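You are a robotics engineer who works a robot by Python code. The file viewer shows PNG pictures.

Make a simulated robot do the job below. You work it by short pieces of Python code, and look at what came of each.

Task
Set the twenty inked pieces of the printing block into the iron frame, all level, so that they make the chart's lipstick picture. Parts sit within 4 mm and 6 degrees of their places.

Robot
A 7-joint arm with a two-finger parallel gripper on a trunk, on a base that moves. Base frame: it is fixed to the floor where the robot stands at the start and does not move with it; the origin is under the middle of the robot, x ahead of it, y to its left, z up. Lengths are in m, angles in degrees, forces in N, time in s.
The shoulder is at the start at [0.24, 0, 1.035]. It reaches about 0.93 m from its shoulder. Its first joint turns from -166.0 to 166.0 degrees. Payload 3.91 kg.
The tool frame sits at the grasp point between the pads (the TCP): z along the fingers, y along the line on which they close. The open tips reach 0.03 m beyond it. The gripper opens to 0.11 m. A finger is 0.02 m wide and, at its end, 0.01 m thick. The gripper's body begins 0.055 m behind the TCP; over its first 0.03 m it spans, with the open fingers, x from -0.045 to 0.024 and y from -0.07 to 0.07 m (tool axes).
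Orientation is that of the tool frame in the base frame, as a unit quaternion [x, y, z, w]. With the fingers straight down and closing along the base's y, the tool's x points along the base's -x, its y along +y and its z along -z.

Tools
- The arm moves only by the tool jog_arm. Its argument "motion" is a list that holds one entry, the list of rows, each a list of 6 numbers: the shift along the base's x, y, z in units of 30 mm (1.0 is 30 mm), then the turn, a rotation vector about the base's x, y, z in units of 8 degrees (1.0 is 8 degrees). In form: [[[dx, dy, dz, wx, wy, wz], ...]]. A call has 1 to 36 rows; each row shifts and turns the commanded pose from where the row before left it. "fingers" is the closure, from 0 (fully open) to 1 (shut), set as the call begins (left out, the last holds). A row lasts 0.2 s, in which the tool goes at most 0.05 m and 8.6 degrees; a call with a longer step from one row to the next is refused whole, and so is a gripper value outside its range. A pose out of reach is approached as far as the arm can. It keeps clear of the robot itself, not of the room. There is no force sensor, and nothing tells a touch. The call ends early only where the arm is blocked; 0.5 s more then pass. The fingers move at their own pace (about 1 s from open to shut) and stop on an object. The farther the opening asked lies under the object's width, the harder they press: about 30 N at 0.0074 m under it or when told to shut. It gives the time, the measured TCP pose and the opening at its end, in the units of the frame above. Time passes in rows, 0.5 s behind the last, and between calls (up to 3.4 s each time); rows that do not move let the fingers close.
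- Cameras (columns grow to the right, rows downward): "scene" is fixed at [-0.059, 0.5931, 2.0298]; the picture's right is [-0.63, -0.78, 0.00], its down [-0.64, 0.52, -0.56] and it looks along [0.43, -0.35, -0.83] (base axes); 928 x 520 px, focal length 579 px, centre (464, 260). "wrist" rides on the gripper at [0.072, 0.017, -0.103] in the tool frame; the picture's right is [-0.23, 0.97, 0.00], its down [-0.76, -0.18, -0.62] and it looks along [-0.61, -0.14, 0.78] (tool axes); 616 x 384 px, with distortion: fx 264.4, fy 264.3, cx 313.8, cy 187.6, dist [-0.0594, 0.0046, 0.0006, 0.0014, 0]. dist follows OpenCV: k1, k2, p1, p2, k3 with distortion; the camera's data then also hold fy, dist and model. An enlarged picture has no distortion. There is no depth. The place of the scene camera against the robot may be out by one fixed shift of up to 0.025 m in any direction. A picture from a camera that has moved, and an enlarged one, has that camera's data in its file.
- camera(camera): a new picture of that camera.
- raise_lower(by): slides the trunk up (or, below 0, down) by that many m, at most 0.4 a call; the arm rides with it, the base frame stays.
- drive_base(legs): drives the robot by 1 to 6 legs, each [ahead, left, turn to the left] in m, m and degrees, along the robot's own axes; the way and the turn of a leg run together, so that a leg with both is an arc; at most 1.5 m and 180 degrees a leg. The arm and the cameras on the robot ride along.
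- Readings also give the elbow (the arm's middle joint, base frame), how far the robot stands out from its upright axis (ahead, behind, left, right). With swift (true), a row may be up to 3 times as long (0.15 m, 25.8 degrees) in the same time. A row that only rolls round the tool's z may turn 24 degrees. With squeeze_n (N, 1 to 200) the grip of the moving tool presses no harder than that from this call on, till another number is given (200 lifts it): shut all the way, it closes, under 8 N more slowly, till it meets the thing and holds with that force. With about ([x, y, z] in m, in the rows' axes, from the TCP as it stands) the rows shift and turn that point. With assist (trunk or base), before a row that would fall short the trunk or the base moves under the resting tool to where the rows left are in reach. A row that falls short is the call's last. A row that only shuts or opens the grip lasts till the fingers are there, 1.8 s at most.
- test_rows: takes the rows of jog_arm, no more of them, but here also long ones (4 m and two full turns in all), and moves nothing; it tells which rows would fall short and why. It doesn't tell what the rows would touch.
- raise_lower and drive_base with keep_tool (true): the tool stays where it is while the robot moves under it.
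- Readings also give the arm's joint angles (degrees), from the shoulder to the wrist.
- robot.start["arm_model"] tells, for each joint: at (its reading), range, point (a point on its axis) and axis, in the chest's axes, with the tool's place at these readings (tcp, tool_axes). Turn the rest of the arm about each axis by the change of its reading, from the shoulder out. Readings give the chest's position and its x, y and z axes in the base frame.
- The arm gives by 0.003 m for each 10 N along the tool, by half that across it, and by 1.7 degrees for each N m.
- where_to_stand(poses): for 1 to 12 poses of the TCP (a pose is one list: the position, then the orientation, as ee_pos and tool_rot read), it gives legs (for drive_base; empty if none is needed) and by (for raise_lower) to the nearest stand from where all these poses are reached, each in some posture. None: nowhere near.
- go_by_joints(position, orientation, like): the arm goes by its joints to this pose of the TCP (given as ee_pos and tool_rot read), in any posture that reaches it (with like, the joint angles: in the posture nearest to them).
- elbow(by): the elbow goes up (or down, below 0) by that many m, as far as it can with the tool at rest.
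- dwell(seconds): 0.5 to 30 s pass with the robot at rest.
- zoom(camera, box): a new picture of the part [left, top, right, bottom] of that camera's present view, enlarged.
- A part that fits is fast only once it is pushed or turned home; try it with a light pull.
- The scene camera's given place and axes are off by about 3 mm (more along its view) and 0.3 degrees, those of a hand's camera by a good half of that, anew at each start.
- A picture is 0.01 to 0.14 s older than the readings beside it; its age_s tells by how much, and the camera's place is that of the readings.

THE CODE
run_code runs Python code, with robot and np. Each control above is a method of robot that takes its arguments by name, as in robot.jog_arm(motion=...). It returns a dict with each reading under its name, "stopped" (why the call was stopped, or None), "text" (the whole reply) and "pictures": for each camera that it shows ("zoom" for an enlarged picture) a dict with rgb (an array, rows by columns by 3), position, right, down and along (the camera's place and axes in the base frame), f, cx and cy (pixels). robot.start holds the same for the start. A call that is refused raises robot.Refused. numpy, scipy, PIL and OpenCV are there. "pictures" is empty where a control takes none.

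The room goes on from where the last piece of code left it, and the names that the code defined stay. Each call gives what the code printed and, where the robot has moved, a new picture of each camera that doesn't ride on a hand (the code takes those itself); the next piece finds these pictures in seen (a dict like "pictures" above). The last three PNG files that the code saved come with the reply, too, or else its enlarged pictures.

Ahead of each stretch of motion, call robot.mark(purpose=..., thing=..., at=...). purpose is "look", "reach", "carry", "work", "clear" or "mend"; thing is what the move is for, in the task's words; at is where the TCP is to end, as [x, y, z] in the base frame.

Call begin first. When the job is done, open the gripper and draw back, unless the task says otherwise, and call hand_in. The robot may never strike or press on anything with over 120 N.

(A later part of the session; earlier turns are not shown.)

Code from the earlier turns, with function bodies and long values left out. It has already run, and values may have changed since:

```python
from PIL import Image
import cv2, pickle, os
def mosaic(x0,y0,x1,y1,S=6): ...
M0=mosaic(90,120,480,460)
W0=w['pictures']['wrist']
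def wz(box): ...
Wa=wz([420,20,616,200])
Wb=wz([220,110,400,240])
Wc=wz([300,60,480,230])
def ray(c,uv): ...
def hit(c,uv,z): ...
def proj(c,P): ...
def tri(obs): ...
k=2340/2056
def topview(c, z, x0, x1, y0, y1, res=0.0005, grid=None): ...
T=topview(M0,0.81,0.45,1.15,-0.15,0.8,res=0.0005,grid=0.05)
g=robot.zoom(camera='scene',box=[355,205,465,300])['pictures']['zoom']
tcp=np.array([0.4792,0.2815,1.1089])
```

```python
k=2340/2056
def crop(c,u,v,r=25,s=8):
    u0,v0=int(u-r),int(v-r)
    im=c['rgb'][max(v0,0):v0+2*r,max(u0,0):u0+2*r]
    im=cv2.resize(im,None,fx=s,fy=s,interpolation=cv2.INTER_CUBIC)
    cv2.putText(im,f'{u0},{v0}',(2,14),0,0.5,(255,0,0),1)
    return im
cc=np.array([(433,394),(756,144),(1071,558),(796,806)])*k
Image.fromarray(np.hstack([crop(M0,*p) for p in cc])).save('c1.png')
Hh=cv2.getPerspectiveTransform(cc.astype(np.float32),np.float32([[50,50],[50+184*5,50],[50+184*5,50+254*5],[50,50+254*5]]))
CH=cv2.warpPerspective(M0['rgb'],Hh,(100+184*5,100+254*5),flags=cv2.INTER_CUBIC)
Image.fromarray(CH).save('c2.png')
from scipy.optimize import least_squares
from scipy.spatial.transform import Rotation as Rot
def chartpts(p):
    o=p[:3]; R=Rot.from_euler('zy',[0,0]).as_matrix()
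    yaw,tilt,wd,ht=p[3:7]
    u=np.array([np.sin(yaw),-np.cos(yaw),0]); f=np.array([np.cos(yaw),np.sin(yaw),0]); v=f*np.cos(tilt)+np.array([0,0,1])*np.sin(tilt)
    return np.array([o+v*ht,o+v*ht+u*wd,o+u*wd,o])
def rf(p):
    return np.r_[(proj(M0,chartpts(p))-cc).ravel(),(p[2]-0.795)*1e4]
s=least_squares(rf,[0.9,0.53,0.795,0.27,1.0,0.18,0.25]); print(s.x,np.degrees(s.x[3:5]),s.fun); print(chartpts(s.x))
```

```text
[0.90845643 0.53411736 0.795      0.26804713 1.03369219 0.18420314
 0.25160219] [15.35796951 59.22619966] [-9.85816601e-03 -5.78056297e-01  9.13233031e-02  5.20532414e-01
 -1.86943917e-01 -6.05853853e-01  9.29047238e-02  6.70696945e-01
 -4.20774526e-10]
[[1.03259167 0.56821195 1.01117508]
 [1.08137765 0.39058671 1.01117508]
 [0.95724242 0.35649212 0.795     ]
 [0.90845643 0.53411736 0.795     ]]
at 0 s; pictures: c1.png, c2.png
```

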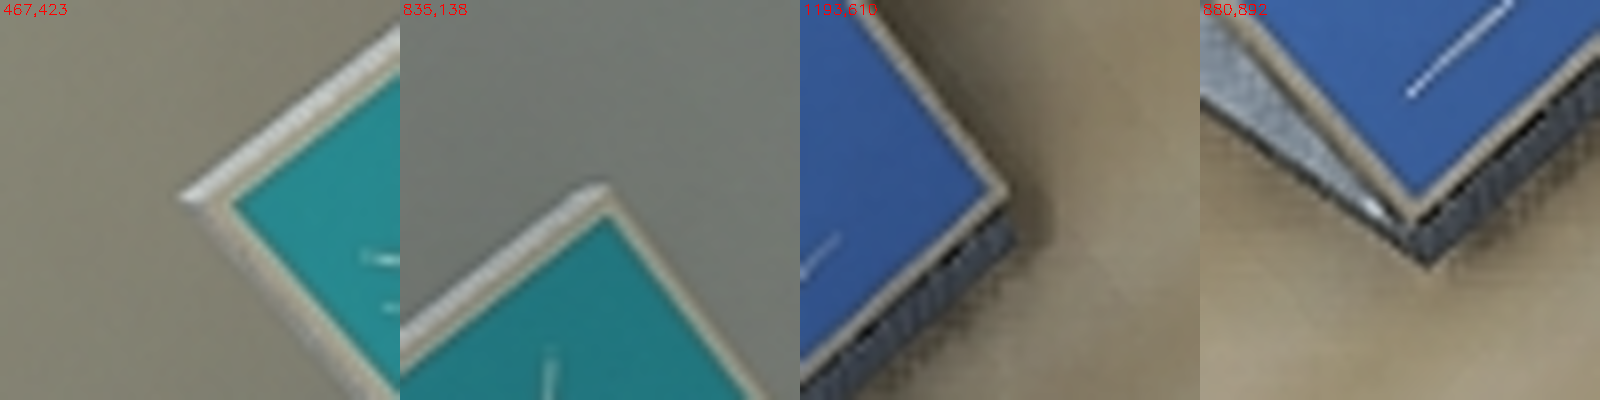

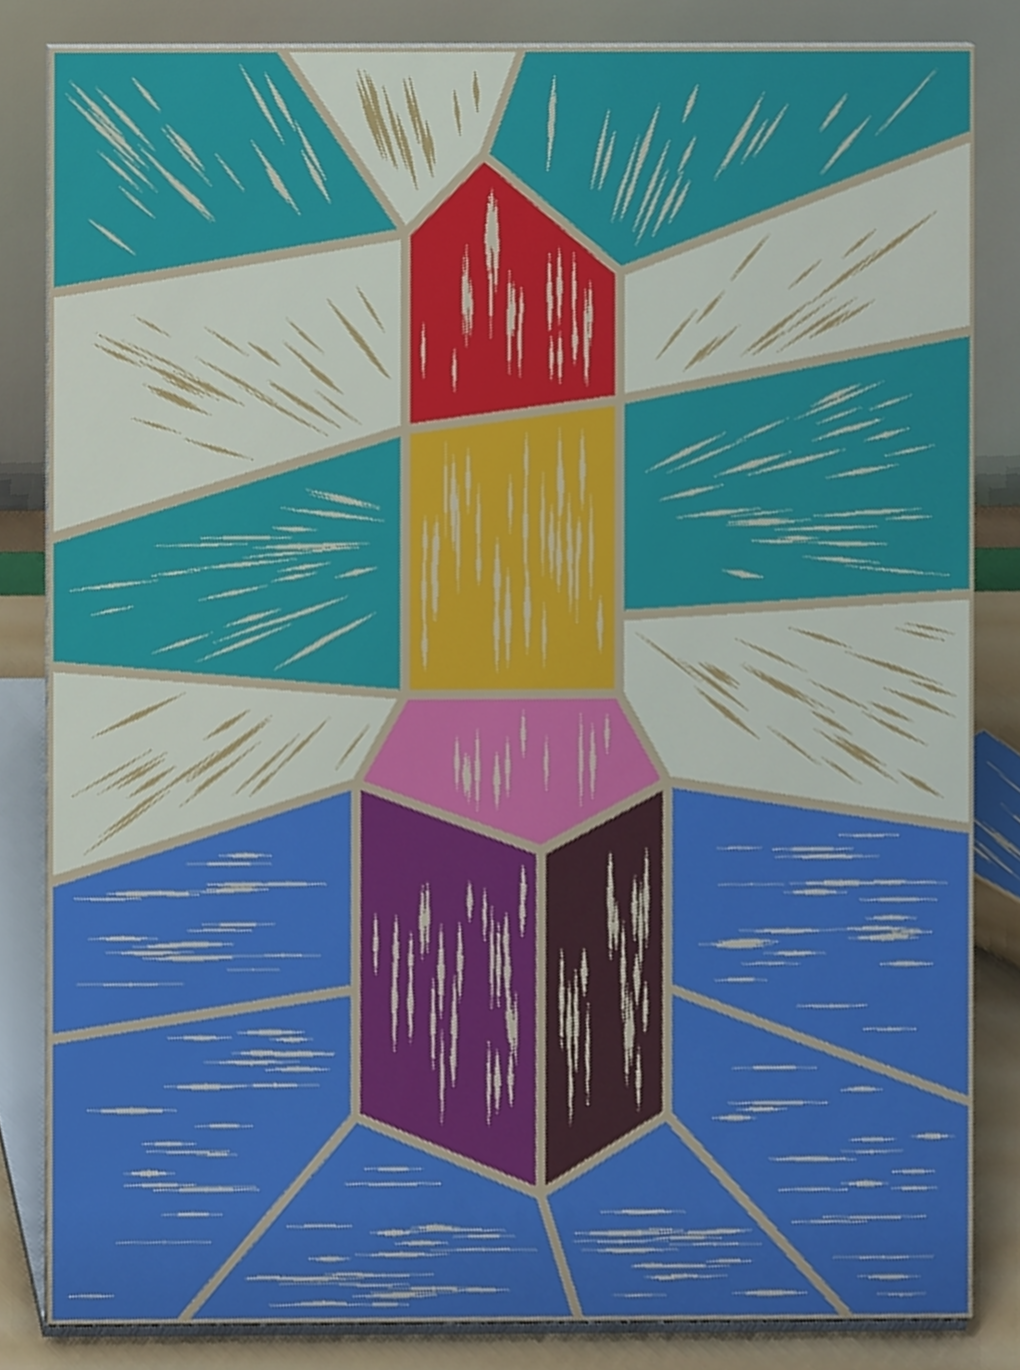

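```python
from scipy.ndimage import map_coordinates, gaussian_filter1d
N=dict(TL=(50,48),TR=(972,48),BR=(972,1320),BL=(50,1320),a=(282,48),b=(522,48),c=(405,233),d=(485,155),e=(620,270),f=(972,135),g=(50,292),h=(405,430),i=(620,400),j=(972,330),k=(50,537),l=(50,666),m=(405,694),n=(620,694),o=(620,615),p=(972,595),q=(356,783),r=(668,783),s=(541,849),t=(50,881),u=(972,827),v=(356,989),w=(50,1039),x=(668,988),y=(972,1103),z=(356,1116),A=(541,1193),B=(668,1116),C=(183,1320),D=(579,1320),E=(848,1320))
CELL=dict(T1='TL a c g',W1='a b d c',T2='b TR f e d',W2='g c h k',R='c d e i h',W3='e f j i',T3='k h m l',Y='h i n m',T4='i j p o',W4='l m q t',P='m n r s q',W5='o p u r n',B1='t q v w',V='q s A z',K='s r B A',B2='r u y x',B3='w v z C BL',B4='z A D C',B5='A B E D',B6='x y BR E B')
def area(P): return 0.5*np.sum(P[:,0]*np.roll(P[:,1],-1)-P[:,1]*np.roll(P[:,0],-1))
def centroid(P):
    Q=np.roll(P,-1,0); cr=P[:,0]*Q[:,1]-P[:,1]*Q[:,0]
    return ((P+Q)*cr[:,None]).sum(0)/(3*cr.sum())
def lines_of(P):
    E=np.roll(P,-1,0)-P; E=E/np.linalg.norm(E,axis=1)[:,None]
    n=np.stack([E[:,1],-E[:,0]],1)*np.sign(area(P))
    return n,(n*P).sum(1)
def poly_of(n,d):
    return np.array([np.linalg.solve(np.array([n[i-1],n[i]]),np.array([d[i-1],d[i]])) for i in range(len(d))])
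def offset(P,o):
    n,d=lines_of(P); return poly_of(n,d+o)
def samp(img,uv):
    return np.stack([map_coordinates(img[...,ch],[uv[...,1]-0.5,uv[...,0]-0.5],order=1,mode='nearest',output=np.float32) for ch in range(3)],-1)
def ink_edge(sampler,A,B,nrm,rng,step,ns=24,marg=0.15):
    """points where the ink colour ends, going outward"""
    ts=np.linspace(marg,1-marg,ns); os_=np.arange(-rng,rng+1e-9,step)
    pts=A[None,None]+ts[:,None,None]*(B-A)[None,None]+os_[None,:,None]*nrm[None,None]
    prof=sampler(pts)
    return ts,os_,pts,prof
def fit_ink(sampler,P,rng,step,iters=2,rimw=None):
    for it in range(iters):
        n,d=lines_of(P); nn=[];dd=[];rs=[]
        for i in range(len(P)):
            A,B=P[i],P[(i+1)%len(P)]
            ts,os_,pts,prof=ink_edge(sampler,A,B,n[i],rng,step)
            ink=np.median(prof[:,:max(2,len(os_)//6)].reshape(-1,3),0)
            dist=np.linalg.norm(prof-ink,axis=-1)
            md=np.median(dist,0)
            out=[]
            w=int(rimw/step)
            for a in range(len(ts)):
                dv=dist[a]; top=np.percentile(dv,92)
                idx=np.where(dv>0.35*top)[0]
                if len(idx)==0 or idx[0]==0: continue
                j=idx[0]; pk=dv[j:j+w].max(); th=0.5*pk
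                jj=np.where(dv>th)[0][0]
                if jj==0: continue
                fr=(th-dv[jj-1])/(dv[jj]-dv[jj-1]); out.append((ts[a],os_[jj-1]+fr*step))
            out=np.array(out)
            if len(out)<5: nn.append(n[i]);dd.append(d[i]);rs.append(-1);continue
            ok=np.abs(out[:,1]-np.median(out[:,1]))<rng*0.7
            for _ in range(3):
                co=np.polyfit(out[ok,0],out[ok,1],1); r=out[:,1]-np.polyval(co,out[:,0])
                ok=np.abs(r)<max(2.5*1.48*np.median(np.abs(r)),step*0.5)
            A2=A+n[i]*co[1]; B2=B+n[i]*(co[0]+co[1]); e=(B2-A2)/np.linalg.norm(B2-A2); m=np.array([e[1],-e[0]]); m*=np.sign(m@n[i])
            nn.append(m); dd.append(m@A2); rs.append(r[ok].std())
        P=poly_of(np.array(nn),np.array(dd))
    return P,rs
Hi=np.linalg.inv(Hh)
M0f=M0['rgb'].astype(np.float32)
def chs(p):
    q=np.concatenate([p,np.ones(p.shape[:-1]+(1,))],-1)@Hi.T
    return samp(M0f,q[...,:2]/q[...,2:]+0.5)
CHI={}
vis=CH.copy()
for nme,sq in CELL.items():
    P=offset(np.array([N[a] for a in sq.split()],float),-4.5)
    P,rs=fit_ink(chs,P,7,0.25,iters=3,rimw=4)
    CHI[nme]=P; print(nme,np.round(rs,2),np.round(P,1).tolist())
    cv2.polylines(vis,[np.round(P*16).astype(np.int32)],True,(255,0,0),1,cv2.LINE_AA,4)
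Image.fromarray(vis).save('c3.png')
```

```text
T1 [0.08 0.09 0.19 0.06] [[54.1, 52.4], [276.1, 52.0], [396.4, 228.6], [53.7, 286.5]]
W1 [0.14 0.23 0.21 0.11] [[287.7, 51.6], [515.9, 51.3], [479.5, 151.0], [405.5, 225.3]]
T2 [0.08 0.06 0.13 0.21 0.16] [[525.7, 51.7], [969.4, 50.5], [969.4, 130.2], [621.0, 265.3], [489.3, 152.8]]
W2 [0.21 0.09 0.07 0.09] [[53.5, 297.2], [400.5, 239.2], [400.0, 424.9], [53.0, 531.7]]
R [0.24 0.31 0.09 0.18 0.08] [[410.1, 235.2], [483.8, 161.2], [614.6, 273.7], [614.4, 394.6], [409.8, 423.0]]
W3 [0.15 0.18 0.22 0.08] [[624.2, 274.8], [969.9, 141.6], [969.5, 325.0], [624.0, 392.8]]
T3 [0.12 0.07 0.18 0.05] [[53.3, 543.1], [399.8, 436.3], [399.4, 688.5], [53.1, 660.9]]
Y [0.1  0.04 0.06 0.03] [[410.0, 433.8], [614.0, 405.6], [613.6, 687.9], [409.5, 689.0]]
T4 [0.13 0.1  0.24 0.06] [[624.3, 403.3], [969.0, 335.9], [968.7, 588.0], [623.9, 609.1]]
W4 [0.28 0.22 0.2  0.06] [[52.7, 671.4], [396.7, 698.6], [352.6, 778.3], [52.7, 875.2]]
P [0.06 0.08 0.14 0.15 0.09] [[407.7, 699.3], [615.4, 698.5], [659.9, 778.6], [540.2, 843.8], [362.6, 780.1]]
W5 [0.31 0.62 0.18 0.25 0.17] [[623.6, 619.8], [968.8, 598.9], [974.2, 823.3], [670.0, 775.8], [623.4, 691.8]]
B1 [0.14 0.1  0.15 0.06] [[52.7, 886.9], [350.5, 790.0], [350.2, 984.4], [52.4, 1033.0]]
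V [0.14 0.19 0.27 0.15] [[360.2, 789.7], [535.7, 853.5], [535.2, 1185.9], [359.9, 1113.0]]
K [0.3  0.22 0.3  0.13] [[545.4, 853.7], [662.3, 790.0], [661.9, 1110.7], [544.8, 1185.2]]
B2 [0.18 0.07 0.24 0.14] [[672.1, 787.5], [968.2, 832.9], [967.7, 1095.5], [671.9, 983.2]]
B3 [0.15 0.14 0.17 0.16 0.09] [[52.4, 1044.0], [350.1, 995.2], [350.0, 1113.9], [176.5, 1318.4], [51.9, 1319.3]]
B4 [0.21 0.13 0.13 0.23] [[356.2, 1122.4], [536.0, 1197.9], [571.8, 1315.5], [189.6, 1318.5]]
B5 [0.17 0.28 0.18 0.15] [[546.0, 1196.1], [665.4, 1121.1], [839.0, 1313.7], [582.8, 1315.4]]
B6 [0.21 0.12 0.24 0.25 0.1 ] [[671.8, 993.9], [967.8, 1106.1], [967.1, 1312.6], [853.6, 1313.5], [671.6, 1111.9]]
at 0 s; pictures: c3.png
```

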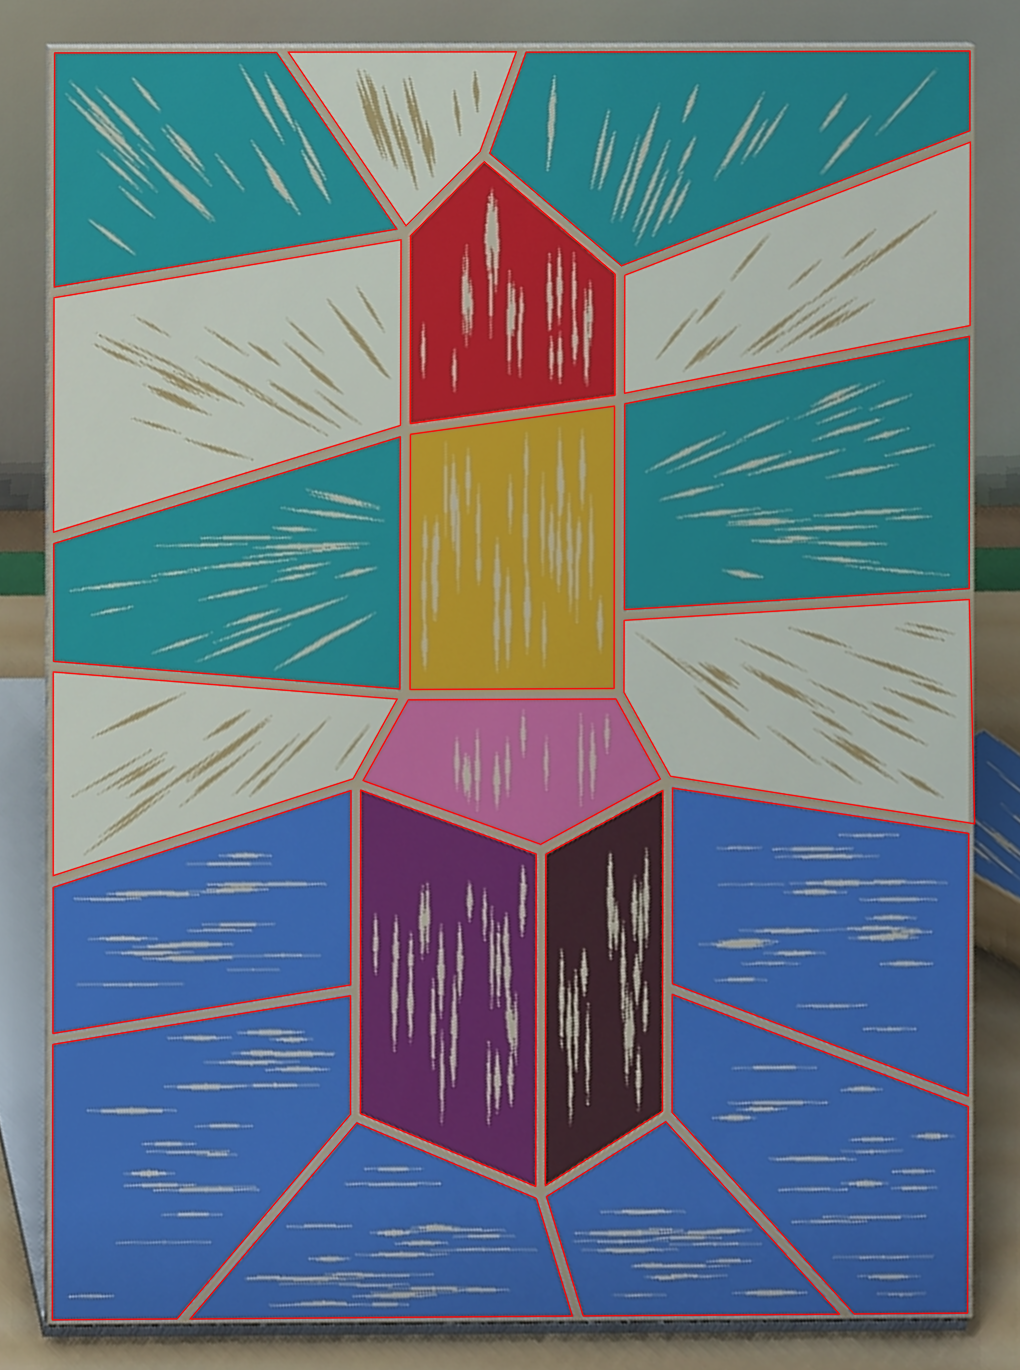

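```python
CHI['W5'][1]=[968.7,598.9]; CHI['W5'][2]=[968.25,822.4]
src=np.float32([CHI['T1'][0],CHI['T2'][1],CHI['B6'][2],CHI['B3'][4]])
# true aspect of the ink rectangle from the camera geometry
q=np.c_[src,np.ones(4)]@Hi.T; ccI=q[:,:2]/q[:,2:]+0.5
s=least_squares(lambda p:np.r_[(proj(M0,chartpts(p))-ccI).ravel(),(p[2]-0.796)*1e4],[0.9,0.53,0.795,0.27,1.0,0.18,0.25]); print(s.x,np.degrees(s.x[3:5]),s.fun)
cw,chh=s.x[5:7]
# chart frame: u right, v up, origin centre
H2=cv2.getPerspectiveTransform(src,np.float32([[-cw/2,chh/2],[cw/2,chh/2],[cw/2,-chh/2],[-cw/2,-chh/2]]))
INK={n:cv2.perspectiveTransform(P[None].astype(np.float64),H2)[0] for n,P in CHI.items()}
def t2w(P): P=np.array(P,float); return np.stack([1.15-P[:,1]*0.0005,0.8-P[:,0]*0.0005],1)
RAW=dict(w1=[(61,279),(162,372),(128,387),(9,343)],w2=[(178,243),(319,208),(317,302),(174,319)],b1=[(285,350),(429,409),(335,456),(279,401)],
 w3=[(423,535),(428,578),(416,618),(339,578)],y=[(217,562),(257,635),(166,684),(116,617)],r=[(216,717),(277,764),(282,805),(212,820),(174,791)],
 b2=[(447,701),(514,745),(430,835),(342,776)],w4=[(461,851),(535,868),(529,1009),(480,1000)],w5=[(306,905),(349,1038),(260,1060),(250,939),(278,911)],
 b3=[(348,1111),(376,1162),(293,1229),(298,1123)],t1=[(540,1063),(627,1065),(564,1193),(487,1137)],
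 b4=[(1156,89),(1166,135),(1115,231),(1063,241),(1041,133)],b5=[(1091,313),(1111,355),(1064,459),(1023,476),(1015,348)],v=[(1182,276),(1312,304),(1266,369),(1139,340)],
 p=[(1326,393),(1372,422),(1383,498),(1345,499),(1303,428)],t2=[(1132,463),(1210,492),(1184,631),(1087,594)])
def plane_sampler(c,z):
    f=c['rgb'].astype(np.float32)
    def s(p): return samp(f,proj(c,np.concatenate([p,np.full(p.shape[:-1]+(1,),z)],-1)))
    return s
ps=plane_sampler(M0,0.81)
PI={n:t2w(P) for n,P in RAW.items()}
PI['k']=hit(M0,np.array([(1079,154),(1196,163),(1210,197),(1092,186)])*k,0.81)[:,:2]
def rigid(A,B):
    ca,cb=A.mean(0),B.mean(0); a=A-ca;b=B-cb
    th=np.arctan2((a[:,0]*b[:,1]-a[:,1]*b[:,0]).sum(),(a*b).sum())
    R=R2(th); return th,cb-R@ca,np.sqrt(((a@R.T-b)**2).sum(1).mean())
def R2(t): return np.array([[np.cos(t),-np.sin(t)],[np.sin(t),np.cos(t)]])
MATCH={}
for n,P in PI.items():
    P,rs=fit_ink(ps,offset(P,-0.0006),0.0014,0.00005,iters=3,rimw=0.0006); PI[n]=P
    best=[]
    for cn,Q in INK.items():
        if len(Q)!=len(P): continue
        for mir in (0,1):
            Q2=Q*[-1,1] if mir else Q
            PP=P if np.sign(area(P))==np.sign(area(Q2)) else P[::-1]
            for sft in range(len(P)):
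                th,t,e=rigid(Q2,np.roll(PP,sft,0)); best.append((round(e*1000,2),cn,mir,th,t,np.roll(PP,sft,0)))
    best.sort(key=lambda a:a[0]); b=best[0]; MATCH[b[1]]=b
    print(n,[(x[0],x[1],x[2]) for x in best[:3]],np.round(np.array(rs)*1000,2),'scale',np.sqrt(abs(area(P)/area(INK[b[1]]))).round(4))
```

```text
[0.90787303 0.53364852 0.796      0.27329213 1.04859015 0.18317749
 0.25139055] [15.65848542 60.07978981] [-2.43058661e-04 -3.34596114e-02  4.91830916e-03  3.00943275e-02
 -1.03696963e-02 -3.50209221e-02  4.96146911e-03  3.88301632e-02
 -3.21964677e-11]
w1 [(np.float64(0.37), 'W4', 0), (np.float64(5.37), 'W3', 0), (np.float64(5.56), 'T3', 0)] [0.09 0.07 0.16 0.02] scale 1.0123
w2 [(np.float64(0.34), 'W2', 0), (np.float64(2.73), 'T4', 0), (np.float64(4.88), 'W2', 0)] [0.03 0.09 0.17 0.01] scale 1.0094
b1 [(np.float64(0.21), 'B4', 0), (np.float64(9.22), 'T1', 1), (np.float64(9.56), 'T1', 0)] [0.06 0.03 0.06 0.03] scale 0.9944
w3 [(np.float64(0.48), 'W1', 0), (np.float64(2.11), 'W1', 1), (np.float64(6.97), 'B5', 1)] [0.09 0.08 0.1  0.02] scale 1.0212
y [(np.float64(0.32), 'Y', 0), (np.float64(2.17), 'Y', 1), (np.float64(2.75), 'Y', 0)] [0.02 0.03 0.02 0.02] scale 0.9902
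r [(np.float64(0.17), 'R', 0), (np.float64(5.39), 'R', 1), (np.float64(7.4), 'R', 1)] [0.07 0.02 0.03 0.06 0.06] scale 0.9941
b2 [(np.float64(0.22), 'B2', 0), (np.float64(5.07), 'T4', 1), (np.float64(5.38), 'W2', 1)] [0.08 0.03 0.05 0.02] scale 0.9947
w4 [(np.float64(0.42), 'W3', 0), (np.float64(5.49), 'T3', 0), (np.float64(5.69), 'W2', 0)] [0.02 0.03 0.08 0.04] scale 1.0144
w5 [(np.float64(0.22), 'W5', 0), (np.float64(6.69), 'W5', 1), (np.float64(12.48), 'B6', 0)] [0.07 0.03 0.04 0.03 0.01] scale 1.0058
b3 [(np.float64(0.16), 'B5', 0), (np.float64(1.58), 'B5', 1), (np.float64(7.18), 'W1', 1)] [0.02 0.04 0.01 0.03] scale 0.9942
t1 [(np.float64(0.18), 'T1', 0), (np.float64(5.92), 'Y', 0), (np.float64(6.96), 'Y', 1)] [0.04 0.05 0.01 0.04] scale 0.9956
b4 [(np.float64(0.19), 'B3', 0), (np.float64(2.47), 'B3', 1), (np.float64(5.11), 'B6', 1)] [0.03 0.06 0.03 0.02 0.03] scale 0.9948
b5 [(np.float64(0.18), 'B6', 0), (np.float64(5.19), 'B3', 1), (np.float64(6.94), 'B3', 0)] [0.04 0.05 0.03 0.03 0.03] scale 0.9952
v [(np.float64(0.21), 'V', 0), (np.float64(0.92), 'V', 0), (np.float64(4.15), 'B1', 0)] [0.09 0.05 0.07 0.06] scale 0.9938
p [(np.float64(0.18), 'P', 0), (np.float64(4.4), 'P', 1), (np.float64(7.05), 'P', 1)] [0.09 0.06 0.04 0.05 0.03] scale 0.9918
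t2 [(np.float64(0.24), 'T4', 0), (np.float64(2.83), 'W2', 0), (np.float64(4.67), 'T4', 0)] [0.06 0.03 0.07 0.04] scale 0.9945
k [(np.float64(0.17), 'K', 0), (np.float64(1.05), 'K', 0), (np.float64(5.89), 'V', 1)] [0.14 0.05 0.13 0.05] scale 0.9928
at 0 s; pictures: none, as the robot has not moved
```

```python
def crop2(c,u,v,r=40,s=6):
    u0,v0=int(u-r),int(v-r)
    im=c['rgb'][v0:v0+2*r,u0:u0+2*r].astype(np.float32)
    im=(255*(im/255)**0.6).astype(np.uint8)
    im=cv2.resize(im,None,fx=s,fy=s,interpolation=cv2.INTER_CUBIC)
    for g in range(0,2*r,10):
        cv2.line(im,(g*s,0),(g*s,8),(255,0,0),1); cv2.line(im,(0,g*s),(8,g*s),(255,0,0),1)
    cv2.putText(im,f'{u0},{v0}',(12,24),0,0.5,(255,0,0),1)
    return im
a=np.hstack([crop2(M0,*(np.array(p)*k)) for p in [(885,884),(1178,605),(1310,1185)]])
b=np.hstack([crop2(M0,*(np.array(p)*k)) for p in [(1202,1312),(870,1110),(1575,885)]])
Image.fromarray(np.vstack([a,b])).save('c1.png')
```

```text
at 0 s; pictures: c1.png
```

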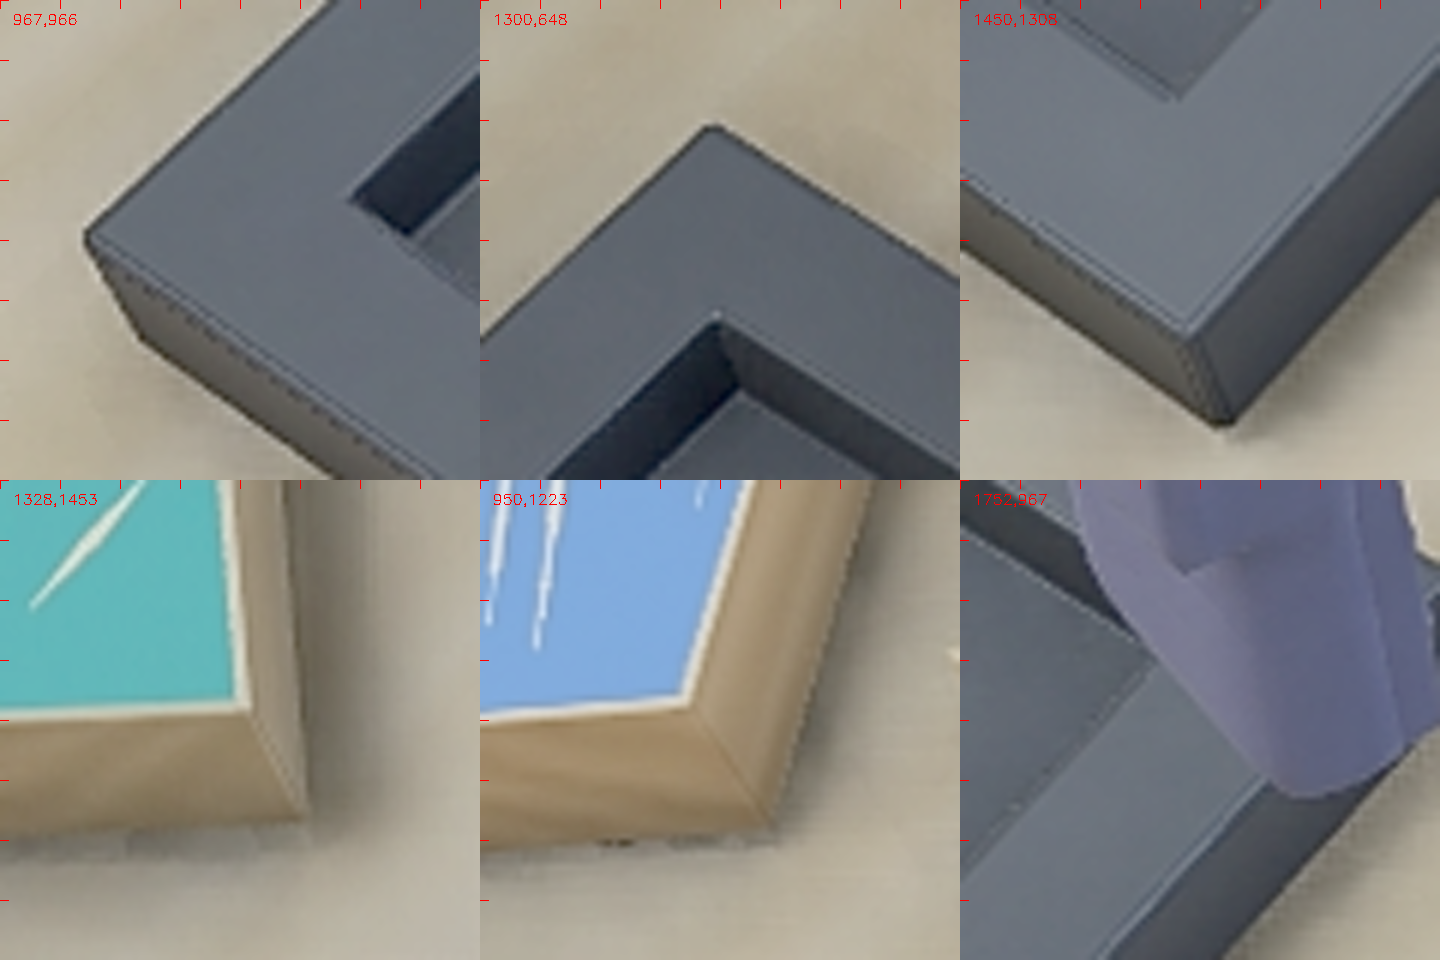

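```python
def cp(o,x,y,ox=0,oy=0): return np.array([o[0]+(x-ox)/6,o[1]+(y-oy)/6])
def vheight(c,top,bot,ztop):
    P=hit(c,top,ztop)
    s=least_squares(lambda h:proj(c,P-[0,0,h[0]])-bot,[0.01]); return s.x[0],s.fun
print('piece',vheight(M0,cp((1328,1453),249,710,0,480),cp((1328,1453),303,818,0,480),0.81))
print('piece',vheight(M0,cp((950,1223),691,705,480,480),cp((950,1223),768,826,480,480),0.81))
print('frame outer',vheight(M0,cp((967,966),86,235),cp((967,966),140,340),0.806))
print('frame outer',vheight(M0,cp((1450,1308),1188,338,960),cp((1450,1308),1226,430,960),0.806))
print('frame inner',vheight(M0,cp((1300,648),718,320,480),cp((1300,648),743,386,480),0.806))
for z in (0.806,0.81):
    I=hit(M0,np.array([cp((967,966),352,200),cp((1300,648),718,320,480),cp((1752,967),1158,650,960,480),cp((1450,1308),1176,96,960)]),z)
    print(I,np.linalg.norm(np.roll(I,-1,0)-I,axis=1))
    O=hit(M0,np.array([cp((967,966),84,235),cp((1300,648),714,122,480),cp((1450,1308),1188,340,960)]),z); print(O,np.linalg.norm(O[1]-O[0]),np.linalg.norm(O[2]-O[0]))
# profile across a rim
P=MATCH['B2'][5]; n,d=lines_of(P)
for i in range(4):
    ts,os_,pts,prof=ink_edge(ps,P[i],P[(i+1)%4],n[i],0.002,0.0002)
    print(np.round(prof.mean(0)[:,0]).astype(int))
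```

```text
piece (np.float64(0.016837574980655294), array([ 0.10734244, -0.05593385]))
piece (np.float64(0.01726147749256091), array([ 0.1122854 , -0.07403981]))
frame outer (np.float64(0.013563920359830348), array([ 0.67829779, -0.39571088]))
frame outer (np.float64(0.013708115354841947), array([-0.11287021,  0.04726923]))
frame inner (np.float64(0.008126039978233792), array([-0.32988453,  0.12087422]))
[[0.83264451 0.51494059 0.806     ]
 [0.8828336  0.33616182 0.806     ]
 [0.63739294 0.27130973 0.806     ]
 [0.58788259 0.44670536 0.806     ]] [0.18569004 0.25386397 0.18224956 0.25409534]
[[0.84169216 0.53053116 0.806     ]
 [0.89855163 0.32712312 0.806     ]
 [0.57269145 0.45534521 0.806     ]] 0.21120566126957532 0.2793104109034146
[[0.82973017 0.51519605 0.81      ]
 [0.87975521 0.33700163 0.81      ]
 [0.63511677 0.2723615  0.81      ]
 [0.58576825 0.44718386 0.81      ]] [0.18508311 0.25303421 0.18165388 0.25326483]
[[0.83874824 0.53073566 0.81      ]
 [0.89542187 0.32799246 0.81      ]
 [0.57062676 0.45579546 0.81      ]] 0.2105153338916718 0.27839748261152564
[ 82  82  82  82  82  82  83  85  90 105 134 167 186 183 163 135 119 119
 123 125 126]
[ 84  84  84  83  83  84  85  86  89 101 131 164 182 179 163 140 123 116
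 117 119 121]
[ 83  83  83  83  83  84  84  85  89  99 122 150 167 168 160 151 146 145
 146 147 147]
[ 81  81  81  81  81  81  82  83  85  96 122 153 170 166 156 147 145 146
 147 148 149]
at 0 s; pictures: none, as the robot has not moved
```

```python
SC=robot.start['pictures']['scene']
for nm,uv,z in [('foot1',(528,494),0.02),('foot2',(598,431),0.02),('foot3',(657,497),0.02),('stoolleg1',(395,396),0),('stoolleg2',(366,481),0),('tableleg',(453,343),0),('seat',(364,375),0.46),('seat',(350,410),0.46),('seat',(322,427),0.46),('seat',(298,425),0.46),('tablecorner',(471,219),0.785),('table edge',(262,459),0.785),('table far corner',(314,130),0.785),('wall',(20,372),0.785),('cabinet',(500,165),0.0),('cabinet',(600,218),0.0)]:
    print(nm,hit(SC,np.array(uv),z).round(3))
a=robot.zoom(camera='scene',box=[260,300,720,520])['pictures']['zoom']
Image.fromarray(a['rgb']).save('a.png')
F=topview(SC,0.0,-0.5,1.2,-0.8,1.0,res=0.002,grid=0.2); Image.fromarray(F).save('f.png')
def qdown(yaw):  # yaw=0: start orientation
    return (Rot.from_euler('z',yaw,degrees=True)*Rot.from_quat([0,1,0,0])).as_quat()
pts=[(0.56,0.64),(0.975,0.76),(1.02,0.675),(1.14,0.2),(1.07,0.33),(0.70,0.09),(0.64,0.30),(0.61,0.42),(0.85,0.36)]
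print(robot.where_to_stand(poses=[[x,y,0.835]+qdown(15).tolist() for x,y in pts]))
```

```text
foot1 [0.136 0.164 0.02 ]
foot2 [ 0.135 -0.166  0.02 ]
foot3 [-0.138 -0.158  0.02 ]
stoolleg1 [0.693 0.307 0.   ]
stoolleg2 [0.511 0.555 0.   ]
tableleg [0.726 0.011 0.   ]
seat [0.63  0.405 0.46 ]
seat [0.568 0.492 0.46 ]
seat [0.576 0.578 0.46 ]
seat [0.622 0.626 0.46 ]
tablecorner [ 0.681 -0.032  0.785]
table edge [0.466 0.715 0.785]
table far corner [1.247 0.122 0.785]
wall [0.99  1.052 0.785]
cabinet [ 1.311 -0.739  0.   ]
cabinet [ 0.792 -0.874  0.   ]
{'stopped': None, 'text': 'legs: None\nby: None', 'legs': None, 'by': None, 'pictures': {}}
at 0 s; pictures: scene, a.png, f.png
```

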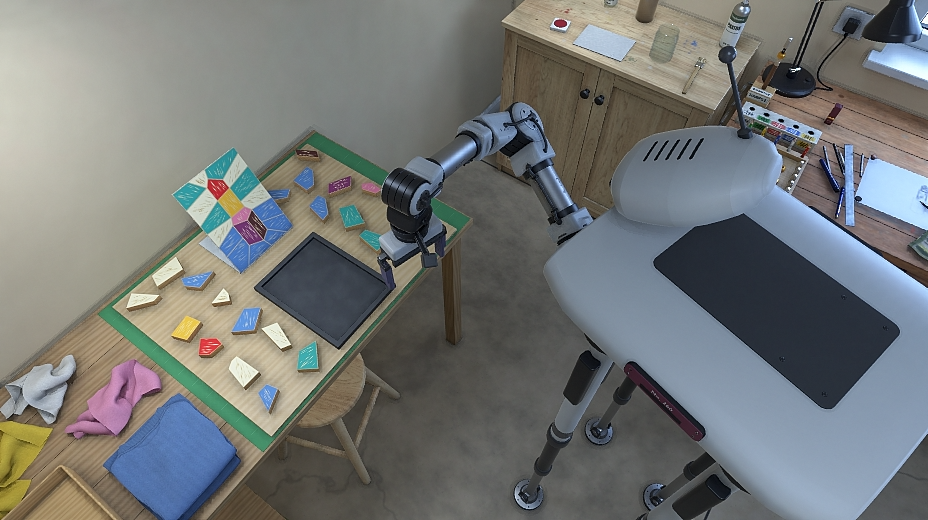

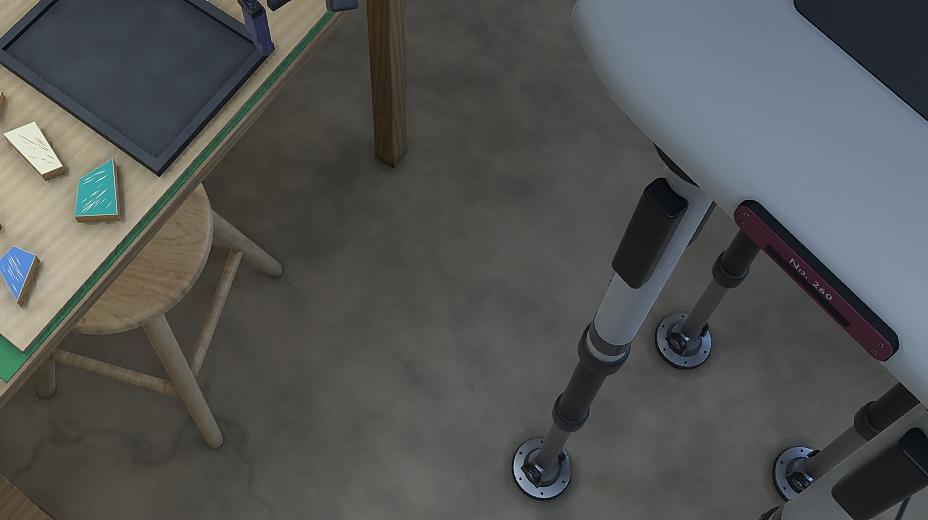

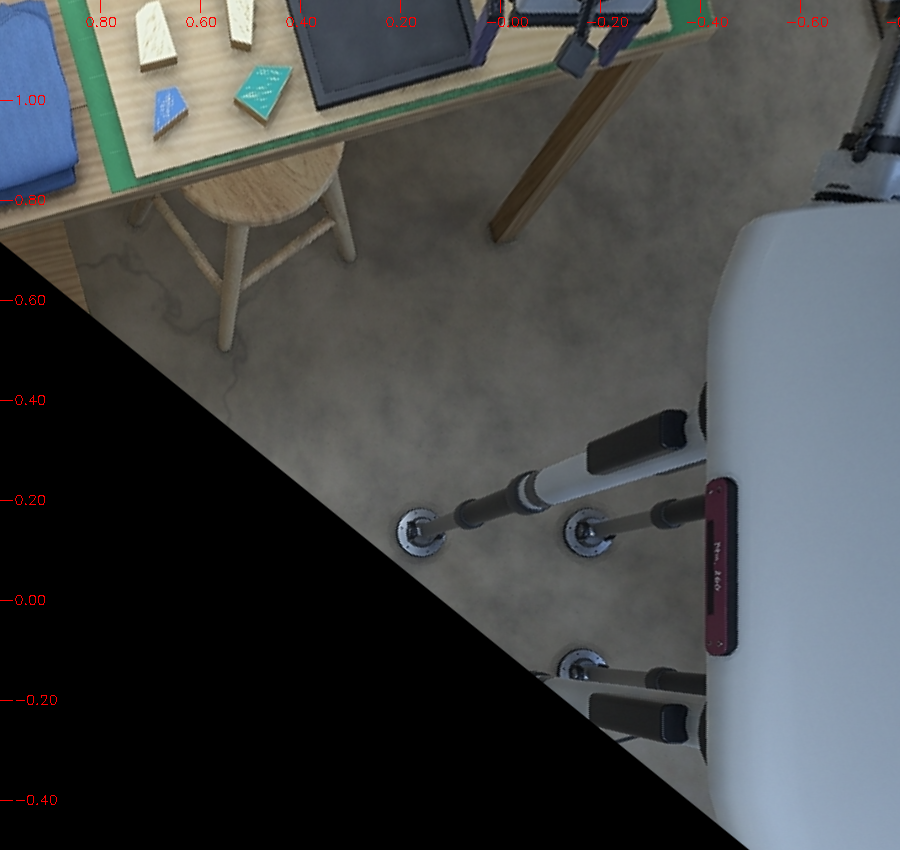

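```python
fa=wz([150,135,253,199]); fb=wz([395,90,498,154])
def gam(im,g=0.5): return (255*(im/255.)**g).astype(np.uint8)
Image.fromarray(np.hstack([gam(fa['rgb']),gam(fb['rgb'])])).save('a.png')
# scale of chart against pieces
rows=[];rhs=[]
for cn,b in MATCH.items():
    if cn[0]=='W': continue
    Q=INK[cn]; P=b[5]; th,t=b[3],b[4]
    Pl=(P-t)@R2(th); c=centroid(Q); n,d=lines_of(Q)
    for i in range(len(Q)):
        mid=(Pl[i]+Pl[(i+1)%len(Q)])/2
        rows.append([n[i]@(Q[i]-c),1]); rhs.append(n[i]@mid-d[i])
x=np.linalg.lstsq(np.array(rows),np.array(rhs),rcond=None)[0]; print('scale,offset',x, np.std(np.array(rhs)-np.array(rows)@x))
SCL=1+x[0]
INK0={n:(P*SCL if area(P)>0 else (P*SCL)[::-1]) for n,P in INK.items()}
OUT0={n:offset(P,0.00078) for n,P in INK0.items()}
print(cw*SCL,chh*SCL)
import shapely
```

```text
scale,offset [-2.06490683e-03 -8.52275474e-05] 4.024711438483163e-05
0.18279924959750324 0.25087145664090943
Traceback (most recent call last):
  File "code13", line 18, in <module>
    import shapely
ModuleNotFoundError: No module named 'shapely'
at 0 s; pictures: a.png
```

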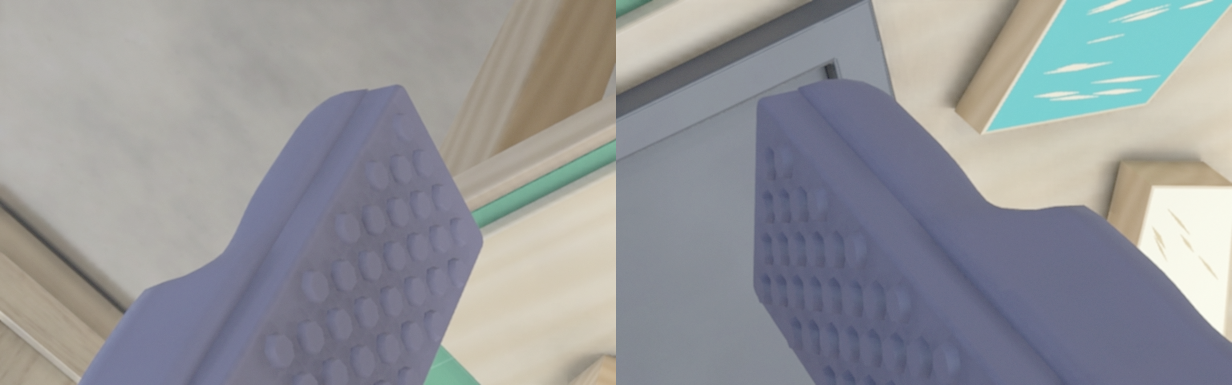

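```python
Rt=Rot.from_quat(robot.start['tool_rot']).as_matrix(); pt=np.array(robot.start['ee_pos'])
for c,uvs,yy in ((fa,[(400,85),(483,238)],-0.055),(fb,[(141,100),(139,290)],0.055)):
    o=Rt.T@(c['position']-pt)
    for uv in uvs:
        d=Rt.T@ray(c,uv); print(o.round(4),(o+d*(yy-o[1])/d[1]).round(4))
def sep(P,Q):
    """signed separation of convex polygons (edge normals)"""
    n,d=lines_of(P); a=((Q@n.T).min(0)-d).max()
    n,d=lines_of(Q); b=((P@n.T).min(0)-d).max()
    return max(a,b)
def span_at(P,ax,nx,s0,s1):
    """extent along nx of polygon P within strip s0<=p.ax<=s1"""
    S=P@ax; T=P@nx; vals=[]
    for i in range(len(P)):
        j=(i+1)%len(P)
        if s0<=S[i]<=s1: vals.append(T[i])
        for s in (s0,s1):
            if (S[i]-s)*(S[j]-s)<0: vals.append(T[i]+(T[j]-T[i])*(s-S[i])/(S[j]-S[i]))
    return (min(vals),max(vals)) if vals else None
def fingers_at(c,nx,w,extra=0.0,th=0.011,hw=0.0105):
    ax=np.array([-nx[1],nx[0]]); out=[]
    for sg in (1,-1):
        a=w/2; b=w/2+th+extra
        Pq=np.array([c+sg*nx*a-ax*hw,c+sg*nx*b-ax*hw,c+sg*nx*b+ax*hw,c+sg*nx*a+ax*hw])
        out.append(Pq)
    return out
GR={}
for nme,P in OUT0.items():
    n,d=lines_of(P); com=centroid(P); GR[nme]=[]
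    for i in range(len(P)):
        nx=n[i]; ax=np.array([-nx[1],nx[0]]); T=P@nx; S=P@ax
        w=d[i]-T.min(); opp=np.where(T<T.min()+0.0003)[0]
        e0,e1=sorted([S[i],S[(i+1)%len(P)]]); o0,o1=S[opp].min(),S[opp].max()
        if w>0.098: continue
        if len(opp)>1:
            lo,hi=max(e0,o0),min(e1,o1)
            if hi-lo<0.006: continue
            m=min(0.008,(hi-lo)/2); s=np.clip(com@ax,lo+m,hi-m); kind=f'par{(hi-lo)*1000:.0f}'
        else:
            mg=min(o0-e0,e1-o0)
            if mg<0.002: continue
            s=np.clip(com@ax,o0-0.003,o0+0.003); kind=f'vtx{mg*1000:.0f}'
        c=ax*s+nx*(d[i]-w/2)
        if any(np.linalg.norm(g['c']-c)<0.002 and abs(g['n']@nx)>0.99 for g in GR[nme]): continue
        blk=[m for m,Q in OUT0.items() if m!=nme and min(sep(F,Q) for F in fingers_at(c,nx,w,0.003))<0.0004]
        GR[nme].append(dict(c=c,n=nx,w=w,kind=kind,off=s-com@ax,blk=blk))
        print(nme,len(GR[nme])-1,kind,'w %.1f off %.1f ang %.0f'%(w*1000,(s-com@ax)*1000,np.degrees(np.arctan2(nx[1],nx[0]))),blk)
```

```text
[ 0.073   0.0178 -0.1038] [ 0.0111 -0.055   0.0299]
[ 0.073   0.0178 -0.1038] [-0.0086 -0.055   0.0302]
[ 0.073   0.0178 -0.1038] [0.0179 0.055  0.0143]
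[ 0.073   0.0178 -0.1038] [0.0006 0.055  0.0139]
T1 0 vtx8 w 47.4 off -21.3 ang -81 ['W2']
T1 1 vtx14 w 64.6 off -1.7 ang 34 ['W1', 'W2']
T1 2 vtx12 w 70.4 off 10.5 ang -180 ['W1', 'W2', 'R']
W1 0 vtx8 w 43.4 off -6.1 ang -45 ['T1', 'R']
W1 1 vtx6 w 45.2 off 0.3 ang -20 ['T1', 'T2', 'R']
W1 2 vtx23 w 36.5 off 0.0 ang 90 ['T1', 'W2', 'R']
W1 3 vtx17 w 39.7 off 0.0 ang -146 ['T1', 'T2']
T2 0 vtx19 w 44.1 off 16.1 ang 90 ['R', 'W3']
W2 0 vtx14 w 46.1 off -24.9 ang -73 ['T1', 'T3']
W2 1 par27 w 70.7 off 0.0 ang -0 ['R', 'Y']
R 0 vtx20 w 51.3 off 0.0 ang -82 ['W1', 'T2', 'Y']
R 1 par25 w 42.4 off -1.0 ang 0 ['T2', 'W2', 'W3']
R 2 vtx12 w 50.9 off 0.0 ang 49 ['T2', 'W2', 'T3', 'Y']
R 3 vtx7 w 53.1 off -0.4 ang 135 ['T1', 'W1', 'W2', 'W3', 'Y', 'T4']
W3 0 par11 w 70.7 off -4.0 ang 0 ['T2', 'R', 'T4']
W3 1 vtx14 w 35.8 off -24.3 ang 111 ['T2', 'T4']
T3 0 vtx4 w 51.7 off 25.5 ang -95 ['W2', 'R', 'Y', 'W4', 'P']
T3 1 par25 w 70.6 off -0.0 ang 0 ['W2', 'Y']
T3 2 vtx15 w 49.7 off -20.2 ang 107 ['W2', 'Y', 'W4', 'P']
Y 0 par52 w 42.3 off 0.0 ang 0 ['T3', 'T4']
Y 1 vtx8 w 57.2 off -14.0 ang 98 ['R', 'P', 'W5']
T4 0 par38 w 70.6 off 0.0 ang 0 ['Y']
T4 1 vtx10 w 50.9 off -26.4 ang 101 ['W3', 'W5']
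W4 0 vtx13 w 40.3 off -18.4 ang -72 ['T3', 'B1']
W4 1 vtx4 w 42.1 off 22.9 ang 85 ['T3', 'B1']
W4 2 vtx6 w 70.6 off -8.8 ang -180 ['T3', 'Y', 'P']
P 0 vtx15 w 30.4 off -2.3 ang 90 ['Y', 'V', 'K']
W5 0 vtx2 w 71.0 off 0.0 ang -151 ['T4', 'P', 'K', 'B2']
W5 1 vtx7 w 45.6 off 25.3 ang -99 ['T4', 'B2']
W5 2 par15 w 70.6 off 9.6 ang -0 ['Y', 'T4', 'P']
W5 3 vtx3 w 46.1 off -27.6 ang 93 ['T4', 'B2']
B1 0 par21 w 60.9 off -0.4 ang 0 ['W4', 'V']
B1 1 vtx12 w 38.4 off -20.6 ang 108 ['W4', 'V', 'B3']
V 0 vtx13 w 62.4 off 3.5 ang -113 ['P', 'K', 'B3', 'B4']
V 1 par52 w 36.6 off 0.0 ang 0 ['B1', 'K', 'B3']
K 0 par52 w 25.0 off 0.0 ang 0 ['V', 'B2', 'B6']
B2 0 vtx19 w 50.4 off 17.2 ang -111 ['W5', 'B6']
B2 1 par31 w 60.9 off 0.0 ang 0 ['K']
B3 0 vtx26 w 56.1 off 0.0 ang -41 ['B1', 'B4']
B3 1 par15 w 60.9 off 13.9 ang 0 ['B1', 'V', 'B4']
B3 2 vtx17 w 59.3 off 3.3 ang 99 ['B1', 'B4']
B4 0 vtx35 w 40.3 off -5.0 ang -90 ['V', 'B3']
B4 1 vtx3 w 75.5 off 0.0 ang 17 ['V', 'K', 'B3', 'B5']
B5 0 vtx17 w 40.3 off 0.0 ang -90 ['K', 'B6']
B5 1 vtx18 w 39.7 off 0.0 ang 42 ['B4', 'B6']
B6 0 vtx15 w 46.2 off 7.7 ang -138 ['B2', 'B5']
B6 1 vtx7 w 48.1 off -12.0 ang 69 ['B2', 'B5']
at 0 s; pictures: none, as the robot has not moved
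```

```python
import time
def match(cn,P):
    Q=INK0[cn]; PP=P if area(P)>0 else P[::-1]
    b=min(((rigid(Q,np.roll(PP,s,0)),s) for s in range(len(Q))),key=lambda a:a[0][2])[0]
    return np.array([b[1][0],b[1][1],b[0]]),b[2]
POSE={}   # cell coords -> world: p=R(th)q+t
for cn,b in MATCH.items(): POSE[cn],e=match(cn,b[5])
POSE['T3'],e=match('T3',hit(Wb,np.array([(276,271),(340,248),(371,317),(342,325)]),0.81)[:,:2]); print('T3',e)
POSE['T2'],e=match('T2',hit(Wb,np.array([(112,284),(132,267),(246,311),(237,323),(138,315)]),0.81)[:,:2]); print('T2',e)
# B1: two corners seen
c1,c2,c3=t2w([(996,176),(955,219),(893,111)])
print(np.linalg.norm(c1-c2),np.linalg.norm(np.roll(INK0['B1'],-1,0)-INK0['B1'],axis=1),INK0['B1'])
def xf(pose,P): return np.asarray(P)@R2(pose[2]).T+pose[:2]
Q=INK0['B1']
for i in range(4):
    th,t,e=rigid(Q[[i,(i+1)%4]],np.array([c2,c1])); po=np.r_[t,th]; W=xf(po,Q); n,d=lines_of(W)
    print(i,e,(n[(i+1)%4]@c3-d[(i+1)%4]), (n[(i-1)%4]@t2w([(890,189)])[0]-d[(i-1)%4]))
```

```text
T3 0.0007011487134756001
T2 0.0013027562237031768
0.029706901555025762 [0.06001695 0.03854965 0.06222503 0.02892211] [[-0.09139336 -0.06872297]
 [-0.03209573 -0.05945875]
 [-0.03210335 -0.0209091 ]
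 [-0.09139125 -0.03980086]]
0 0.015155025855095232 -0.03605121726579219 0.0016903657721903387
1 0.004421372712714235 0.0024500557441631265 0.0018425747944725845
2 0.016259062282282553 -0.04507042612013057 0.005810780692113188
3 0.0003923975710581678 -0.0022659687097951187 0.0011126027486983991
at 0 s; pictures: none, as the robot has not moved
```

```python
th,t,e=rigid(Q[[3,0]],np.array([c2,c1])); POSE['B1']=np.r_[t,th]
FR=np.array([0.7351,0.3913,np.radians(15.62-90)])
U=np.array([np.sin(np.radians(15.62)),-np.cos(np.radians(15.62))]); V_=np.array([np.cos(np.radians(15.62)),np.sin(np.radians(15.62))])
def uv(p): return np.array([p@U,p@V_])
SEL=dict(B4=0,B5=0,B3=0,B6=0,B1=0,B2=1,V=1,K=0,W4=2,W5=2,P=0,T3=1,T4=0,Y=0,W2=1,T2=0,W3=0,T1=1,R=1,W1=2)
frameO=xf(FR,np.array([[-1,-1],[1,-1],[1,1],[-1,1]])*[0.1055,0.1395])
def wrap(a): return (a+180)%360-180
for nme in SEL:
  for gi,g in enumerate(GR[nme]):
    if gi!=SEL[nme] and nme not in('T1','B3','B6','W1','W4','B1'): continue
    pk=xf(POSE[nme],g['c']); pl=xf(FR,g['c']); nx=R2(POSE[nme][2])@g['n']
    F=fingers_at(pk,nx,g['w'],0.007,th=0.013)
    cl=min((min(sep(f,xf(POSE[m],OUT0[m])) for f in F),m) for m in POSE if m!=nme)
    print(nme,gi,'*' if gi==SEL[nme] else ' ','pick',uv(pk).round(3),'place',uv(pl).round(3),'close ang %.0f'%np.degrees(np.arctan2(nx[1],nx[0])),'turn %.0f'%wrap(np.degrees(FR[2]-POSE[nme][2])),'room %.3f %s'%cl,'frame %.3f'%min(sep(f,frameO) for f in F),
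      'd1 %.3f %.3f'%(np.linalg.norm(uv(pk)-[-0.02,0.46]),np.linalg.norm(uv(pl)-[-0.02,0.46])),'d2 %.3f %.3f'%(np.linalg.norm(uv(pk)-[-0.30,0.47]),np.linalg.norm(uv(pl)-[-0.30,0.47])))
T=topview(M0,0.81,0.45,1.2,0.0,0.85,res=0.0006,grid=0.05)
def dr(img,P,col,x1=1.2,y1=0.85,res=0.0006):
    q=np.stack([(y1-P[:,1])/res,(x1-P[:,0])/res],1); cv2.polylines(img,[np.round(q*16).astype(np.int32)],True,col,1,cv2.LINE_AA,4)
    return q.mean(0).astype(int)
for nme in SEL:
    g=GR[nme][SEL[nme]]
    q=dr(T,xf(POSE[nme],OUT0[nme]),(255,0,0)); cv2.putText(T,nme,tuple(map(int,q)),0,0.6,(0,0,0),2)
    q=dr(T,xf(FR,OUT0[nme]),(255,255,0)); cv2.putText(T,nme,tuple(map(int,q-[10,0])),0,0.5,(255,255,0),1)
    for f in fingers_at(g['c'],g['n'],g['w'],0.0): dr(T,xf(POSE[nme],f),(0,0,255))
Image.fromarray(T).save('top.png')
```

```text
B4 0 * pick [-0.351  1.076] place [-0.207  0.707] close ang -23 turn -142 room 0.025 W2 frame 0.118 d1 0.699 0.310 d2 0.608 0.255
B5 0 * pick [-0.456  0.719] place [-0.147  0.707] close ang 87 turn 109 room 0.034 T1 frame 0.130 d1 0.507 0.278 d2 0.293 0.282
B3 0 * pick [0.043 1.101] place [-0.249  0.726] close ang -118 turn 3 room 0.019 B1 frame 0.177 d1 0.644 0.351 d2 0.718 0.261
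B3 1   pick [0.052 1.11 ] place [-0.241  0.735] close ang -78 turn 3 room 0.005 B1 frame 0.154 d1 0.654 0.353 d2 0.730 0.272
B3 2   pick [0.045 1.092] place [-0.247  0.717] close ang 21 turn 3 room 0.016 V frame 0.121 d1 0.635 0.343 d2 0.711 0.253
B6 0 * pick [-0.003  1.002] place [-0.106  0.716] close ang -113 turn -99 room 0.016 T4 frame 0.072 d1 0.543 0.270 d2 0.610 0.314
B6 1   pick [0.002 1.004] place [-0.105  0.711] close ang 94 turn -99 room -0.002 V frame 0.055 d1 0.545 0.265 d2 0.614 0.310
B1 0 * pick [-0.039  1.118] place [-0.241  0.766] close ang 46 turn -121 room 0.024 B3 frame 0.117 d1 0.659 0.377 d2 0.699 0.302
B1 1   pick [-0.054  1.135] place [-0.219  0.771] close ang 154 turn -121 room 0.057 B3 frame 0.146 d1 0.676 0.369 d2 0.709 0.311
B2 1 * pick [-0.355  0.897] place [-0.117  0.765] close ang 146 turn 139 room 0.025 W3 frame 0.026 d1 0.551 0.320 d2 0.431 0.347
V 1 * pick [0.086 1.003] place [-0.192  0.753] close ang -12 turn -62 room 0.039 P frame 0.132 d1 0.553 0.340 d2 0.658 0.304
K 0 * pick [0.121 1.162] place [-0.16   0.753] close ang 134 turn 152 room 0.017 B3 frame 0.237 d1 0.716 0.325 d2 0.809 0.316
W4 0   pick [-0.479  1.164] place [-0.262  0.799] close ang 159 turn 54 room 0.039 W2 frame 0.271 d1 0.840 0.416 d2 0.717 0.331
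W4 1   pick [-0.484  1.166] place [-0.266  0.796] close ang -43 turn 54 room 0.032 W2 frame 0.275 d1 0.844 0.416 d2 0.719 0.327
W4 2 * pick [-0.456  1.148] place [-0.236  0.808] close ang 52 turn 54 room 0.021 W2 frame 0.204 d1 0.815 0.410 d2 0.696 0.344
W5 2 * pick [-0.443  0.812] place [-0.122  0.819] close ang -165 turn 91 room 0.015 B5 frame 0.147 d1 0.550 0.373 d2 0.370 0.392
P 0 * pick [0.129 0.929] place [-0.176  0.796] close ang 119 turn -104 room 0.037 T4 frame 0.166 d1 0.492 0.370 d2 0.628 0.349
T3 1 * pick [-0.006  0.806] place [-0.236  0.834] close ang -169 turn 94 room 0.008 T4 frame 0.053 d1 0.346 0.432 d2 0.447 0.370
T4 0 * pick [0.021 0.905] place [-0.122  0.853] close ang 159 turn 127 room 0.013 T3 frame 0.053 d1 0.447 0.406 d2 0.541 0.422
Y 0 * pick [-0.454  0.997] place [-0.179  0.839] close ang 28 turn -102 room 0.006 R frame 0.151 d1 0.691 0.411 d2 0.550 0.388
W2 1 * pick [-0.378  1.161] place [-0.236  0.875] close ang 87 turn -162 room 0.023 W4 frame 0.181 d1 0.787 0.468 d2 0.696 0.410
T2 0 * pick [0.111 0.749] place [-0.154  0.917] close ang 139 turn -123 room 0.056 T3 frame 0.144 d1 0.317 0.477 d2 0.497 0.471
W3 0 * pick [-0.342  0.805] place [-0.122  0.889] close ang -14 turn -61 room 0.020 T1 frame 0.021 d1 0.472 0.441 d2 0.338 0.455
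T1 0   pick [-0.36   0.697] place [-0.264  0.917] close ang -117 turn -38 room 0.037 B5 frame 0.036 d1 0.415 0.518 d2 0.235 0.448
T1 1 * pick [-0.343  0.705] place [-0.246  0.912] close ang -2 turn -38 room 0.007 W3 frame 0.033 d1 0.405 0.506 d2 0.239 0.445
T1 2   pick [-0.331  0.707] place [-0.236  0.906] close ang 144 turn -38 room 0.042 W3 frame -0.003 d1 0.397 0.496 d2 0.239 0.441
R 1 * pick [-0.457  0.919] place [-0.179  0.887] close ang 142 turn 144 room 0.029 Y frame 0.133 d1 0.633 0.456 d2 0.475 0.434
W1 0   pick [-0.356  0.991] place [-0.208  0.926] close ang -108 turn -11 room 0.030 Y frame 0.039 d1 0.628 0.503 d2 0.524 0.466
W1 1   pick [-0.354  0.994] place [-0.205  0.929] close ang -83 turn -11 room 0.026 Y frame 0.033 d1 0.630 0.504 d2 0.527 0.469
W1 2 * pick [-0.347  0.987] place [-0.2    0.921] close ang 27 turn -11 room 0.024 B2 frame 0.045 d1 0.621 0.495 d2 0.520 0.462
W1 3   pick [-0.344  0.997] place [-0.195  0.93 ] close ang 151 turn -11 room 0.032 B4 frame 0.063 d1 0.627 0.501 d2 0.529 0.472
at 0 s; pictures: top.png
```

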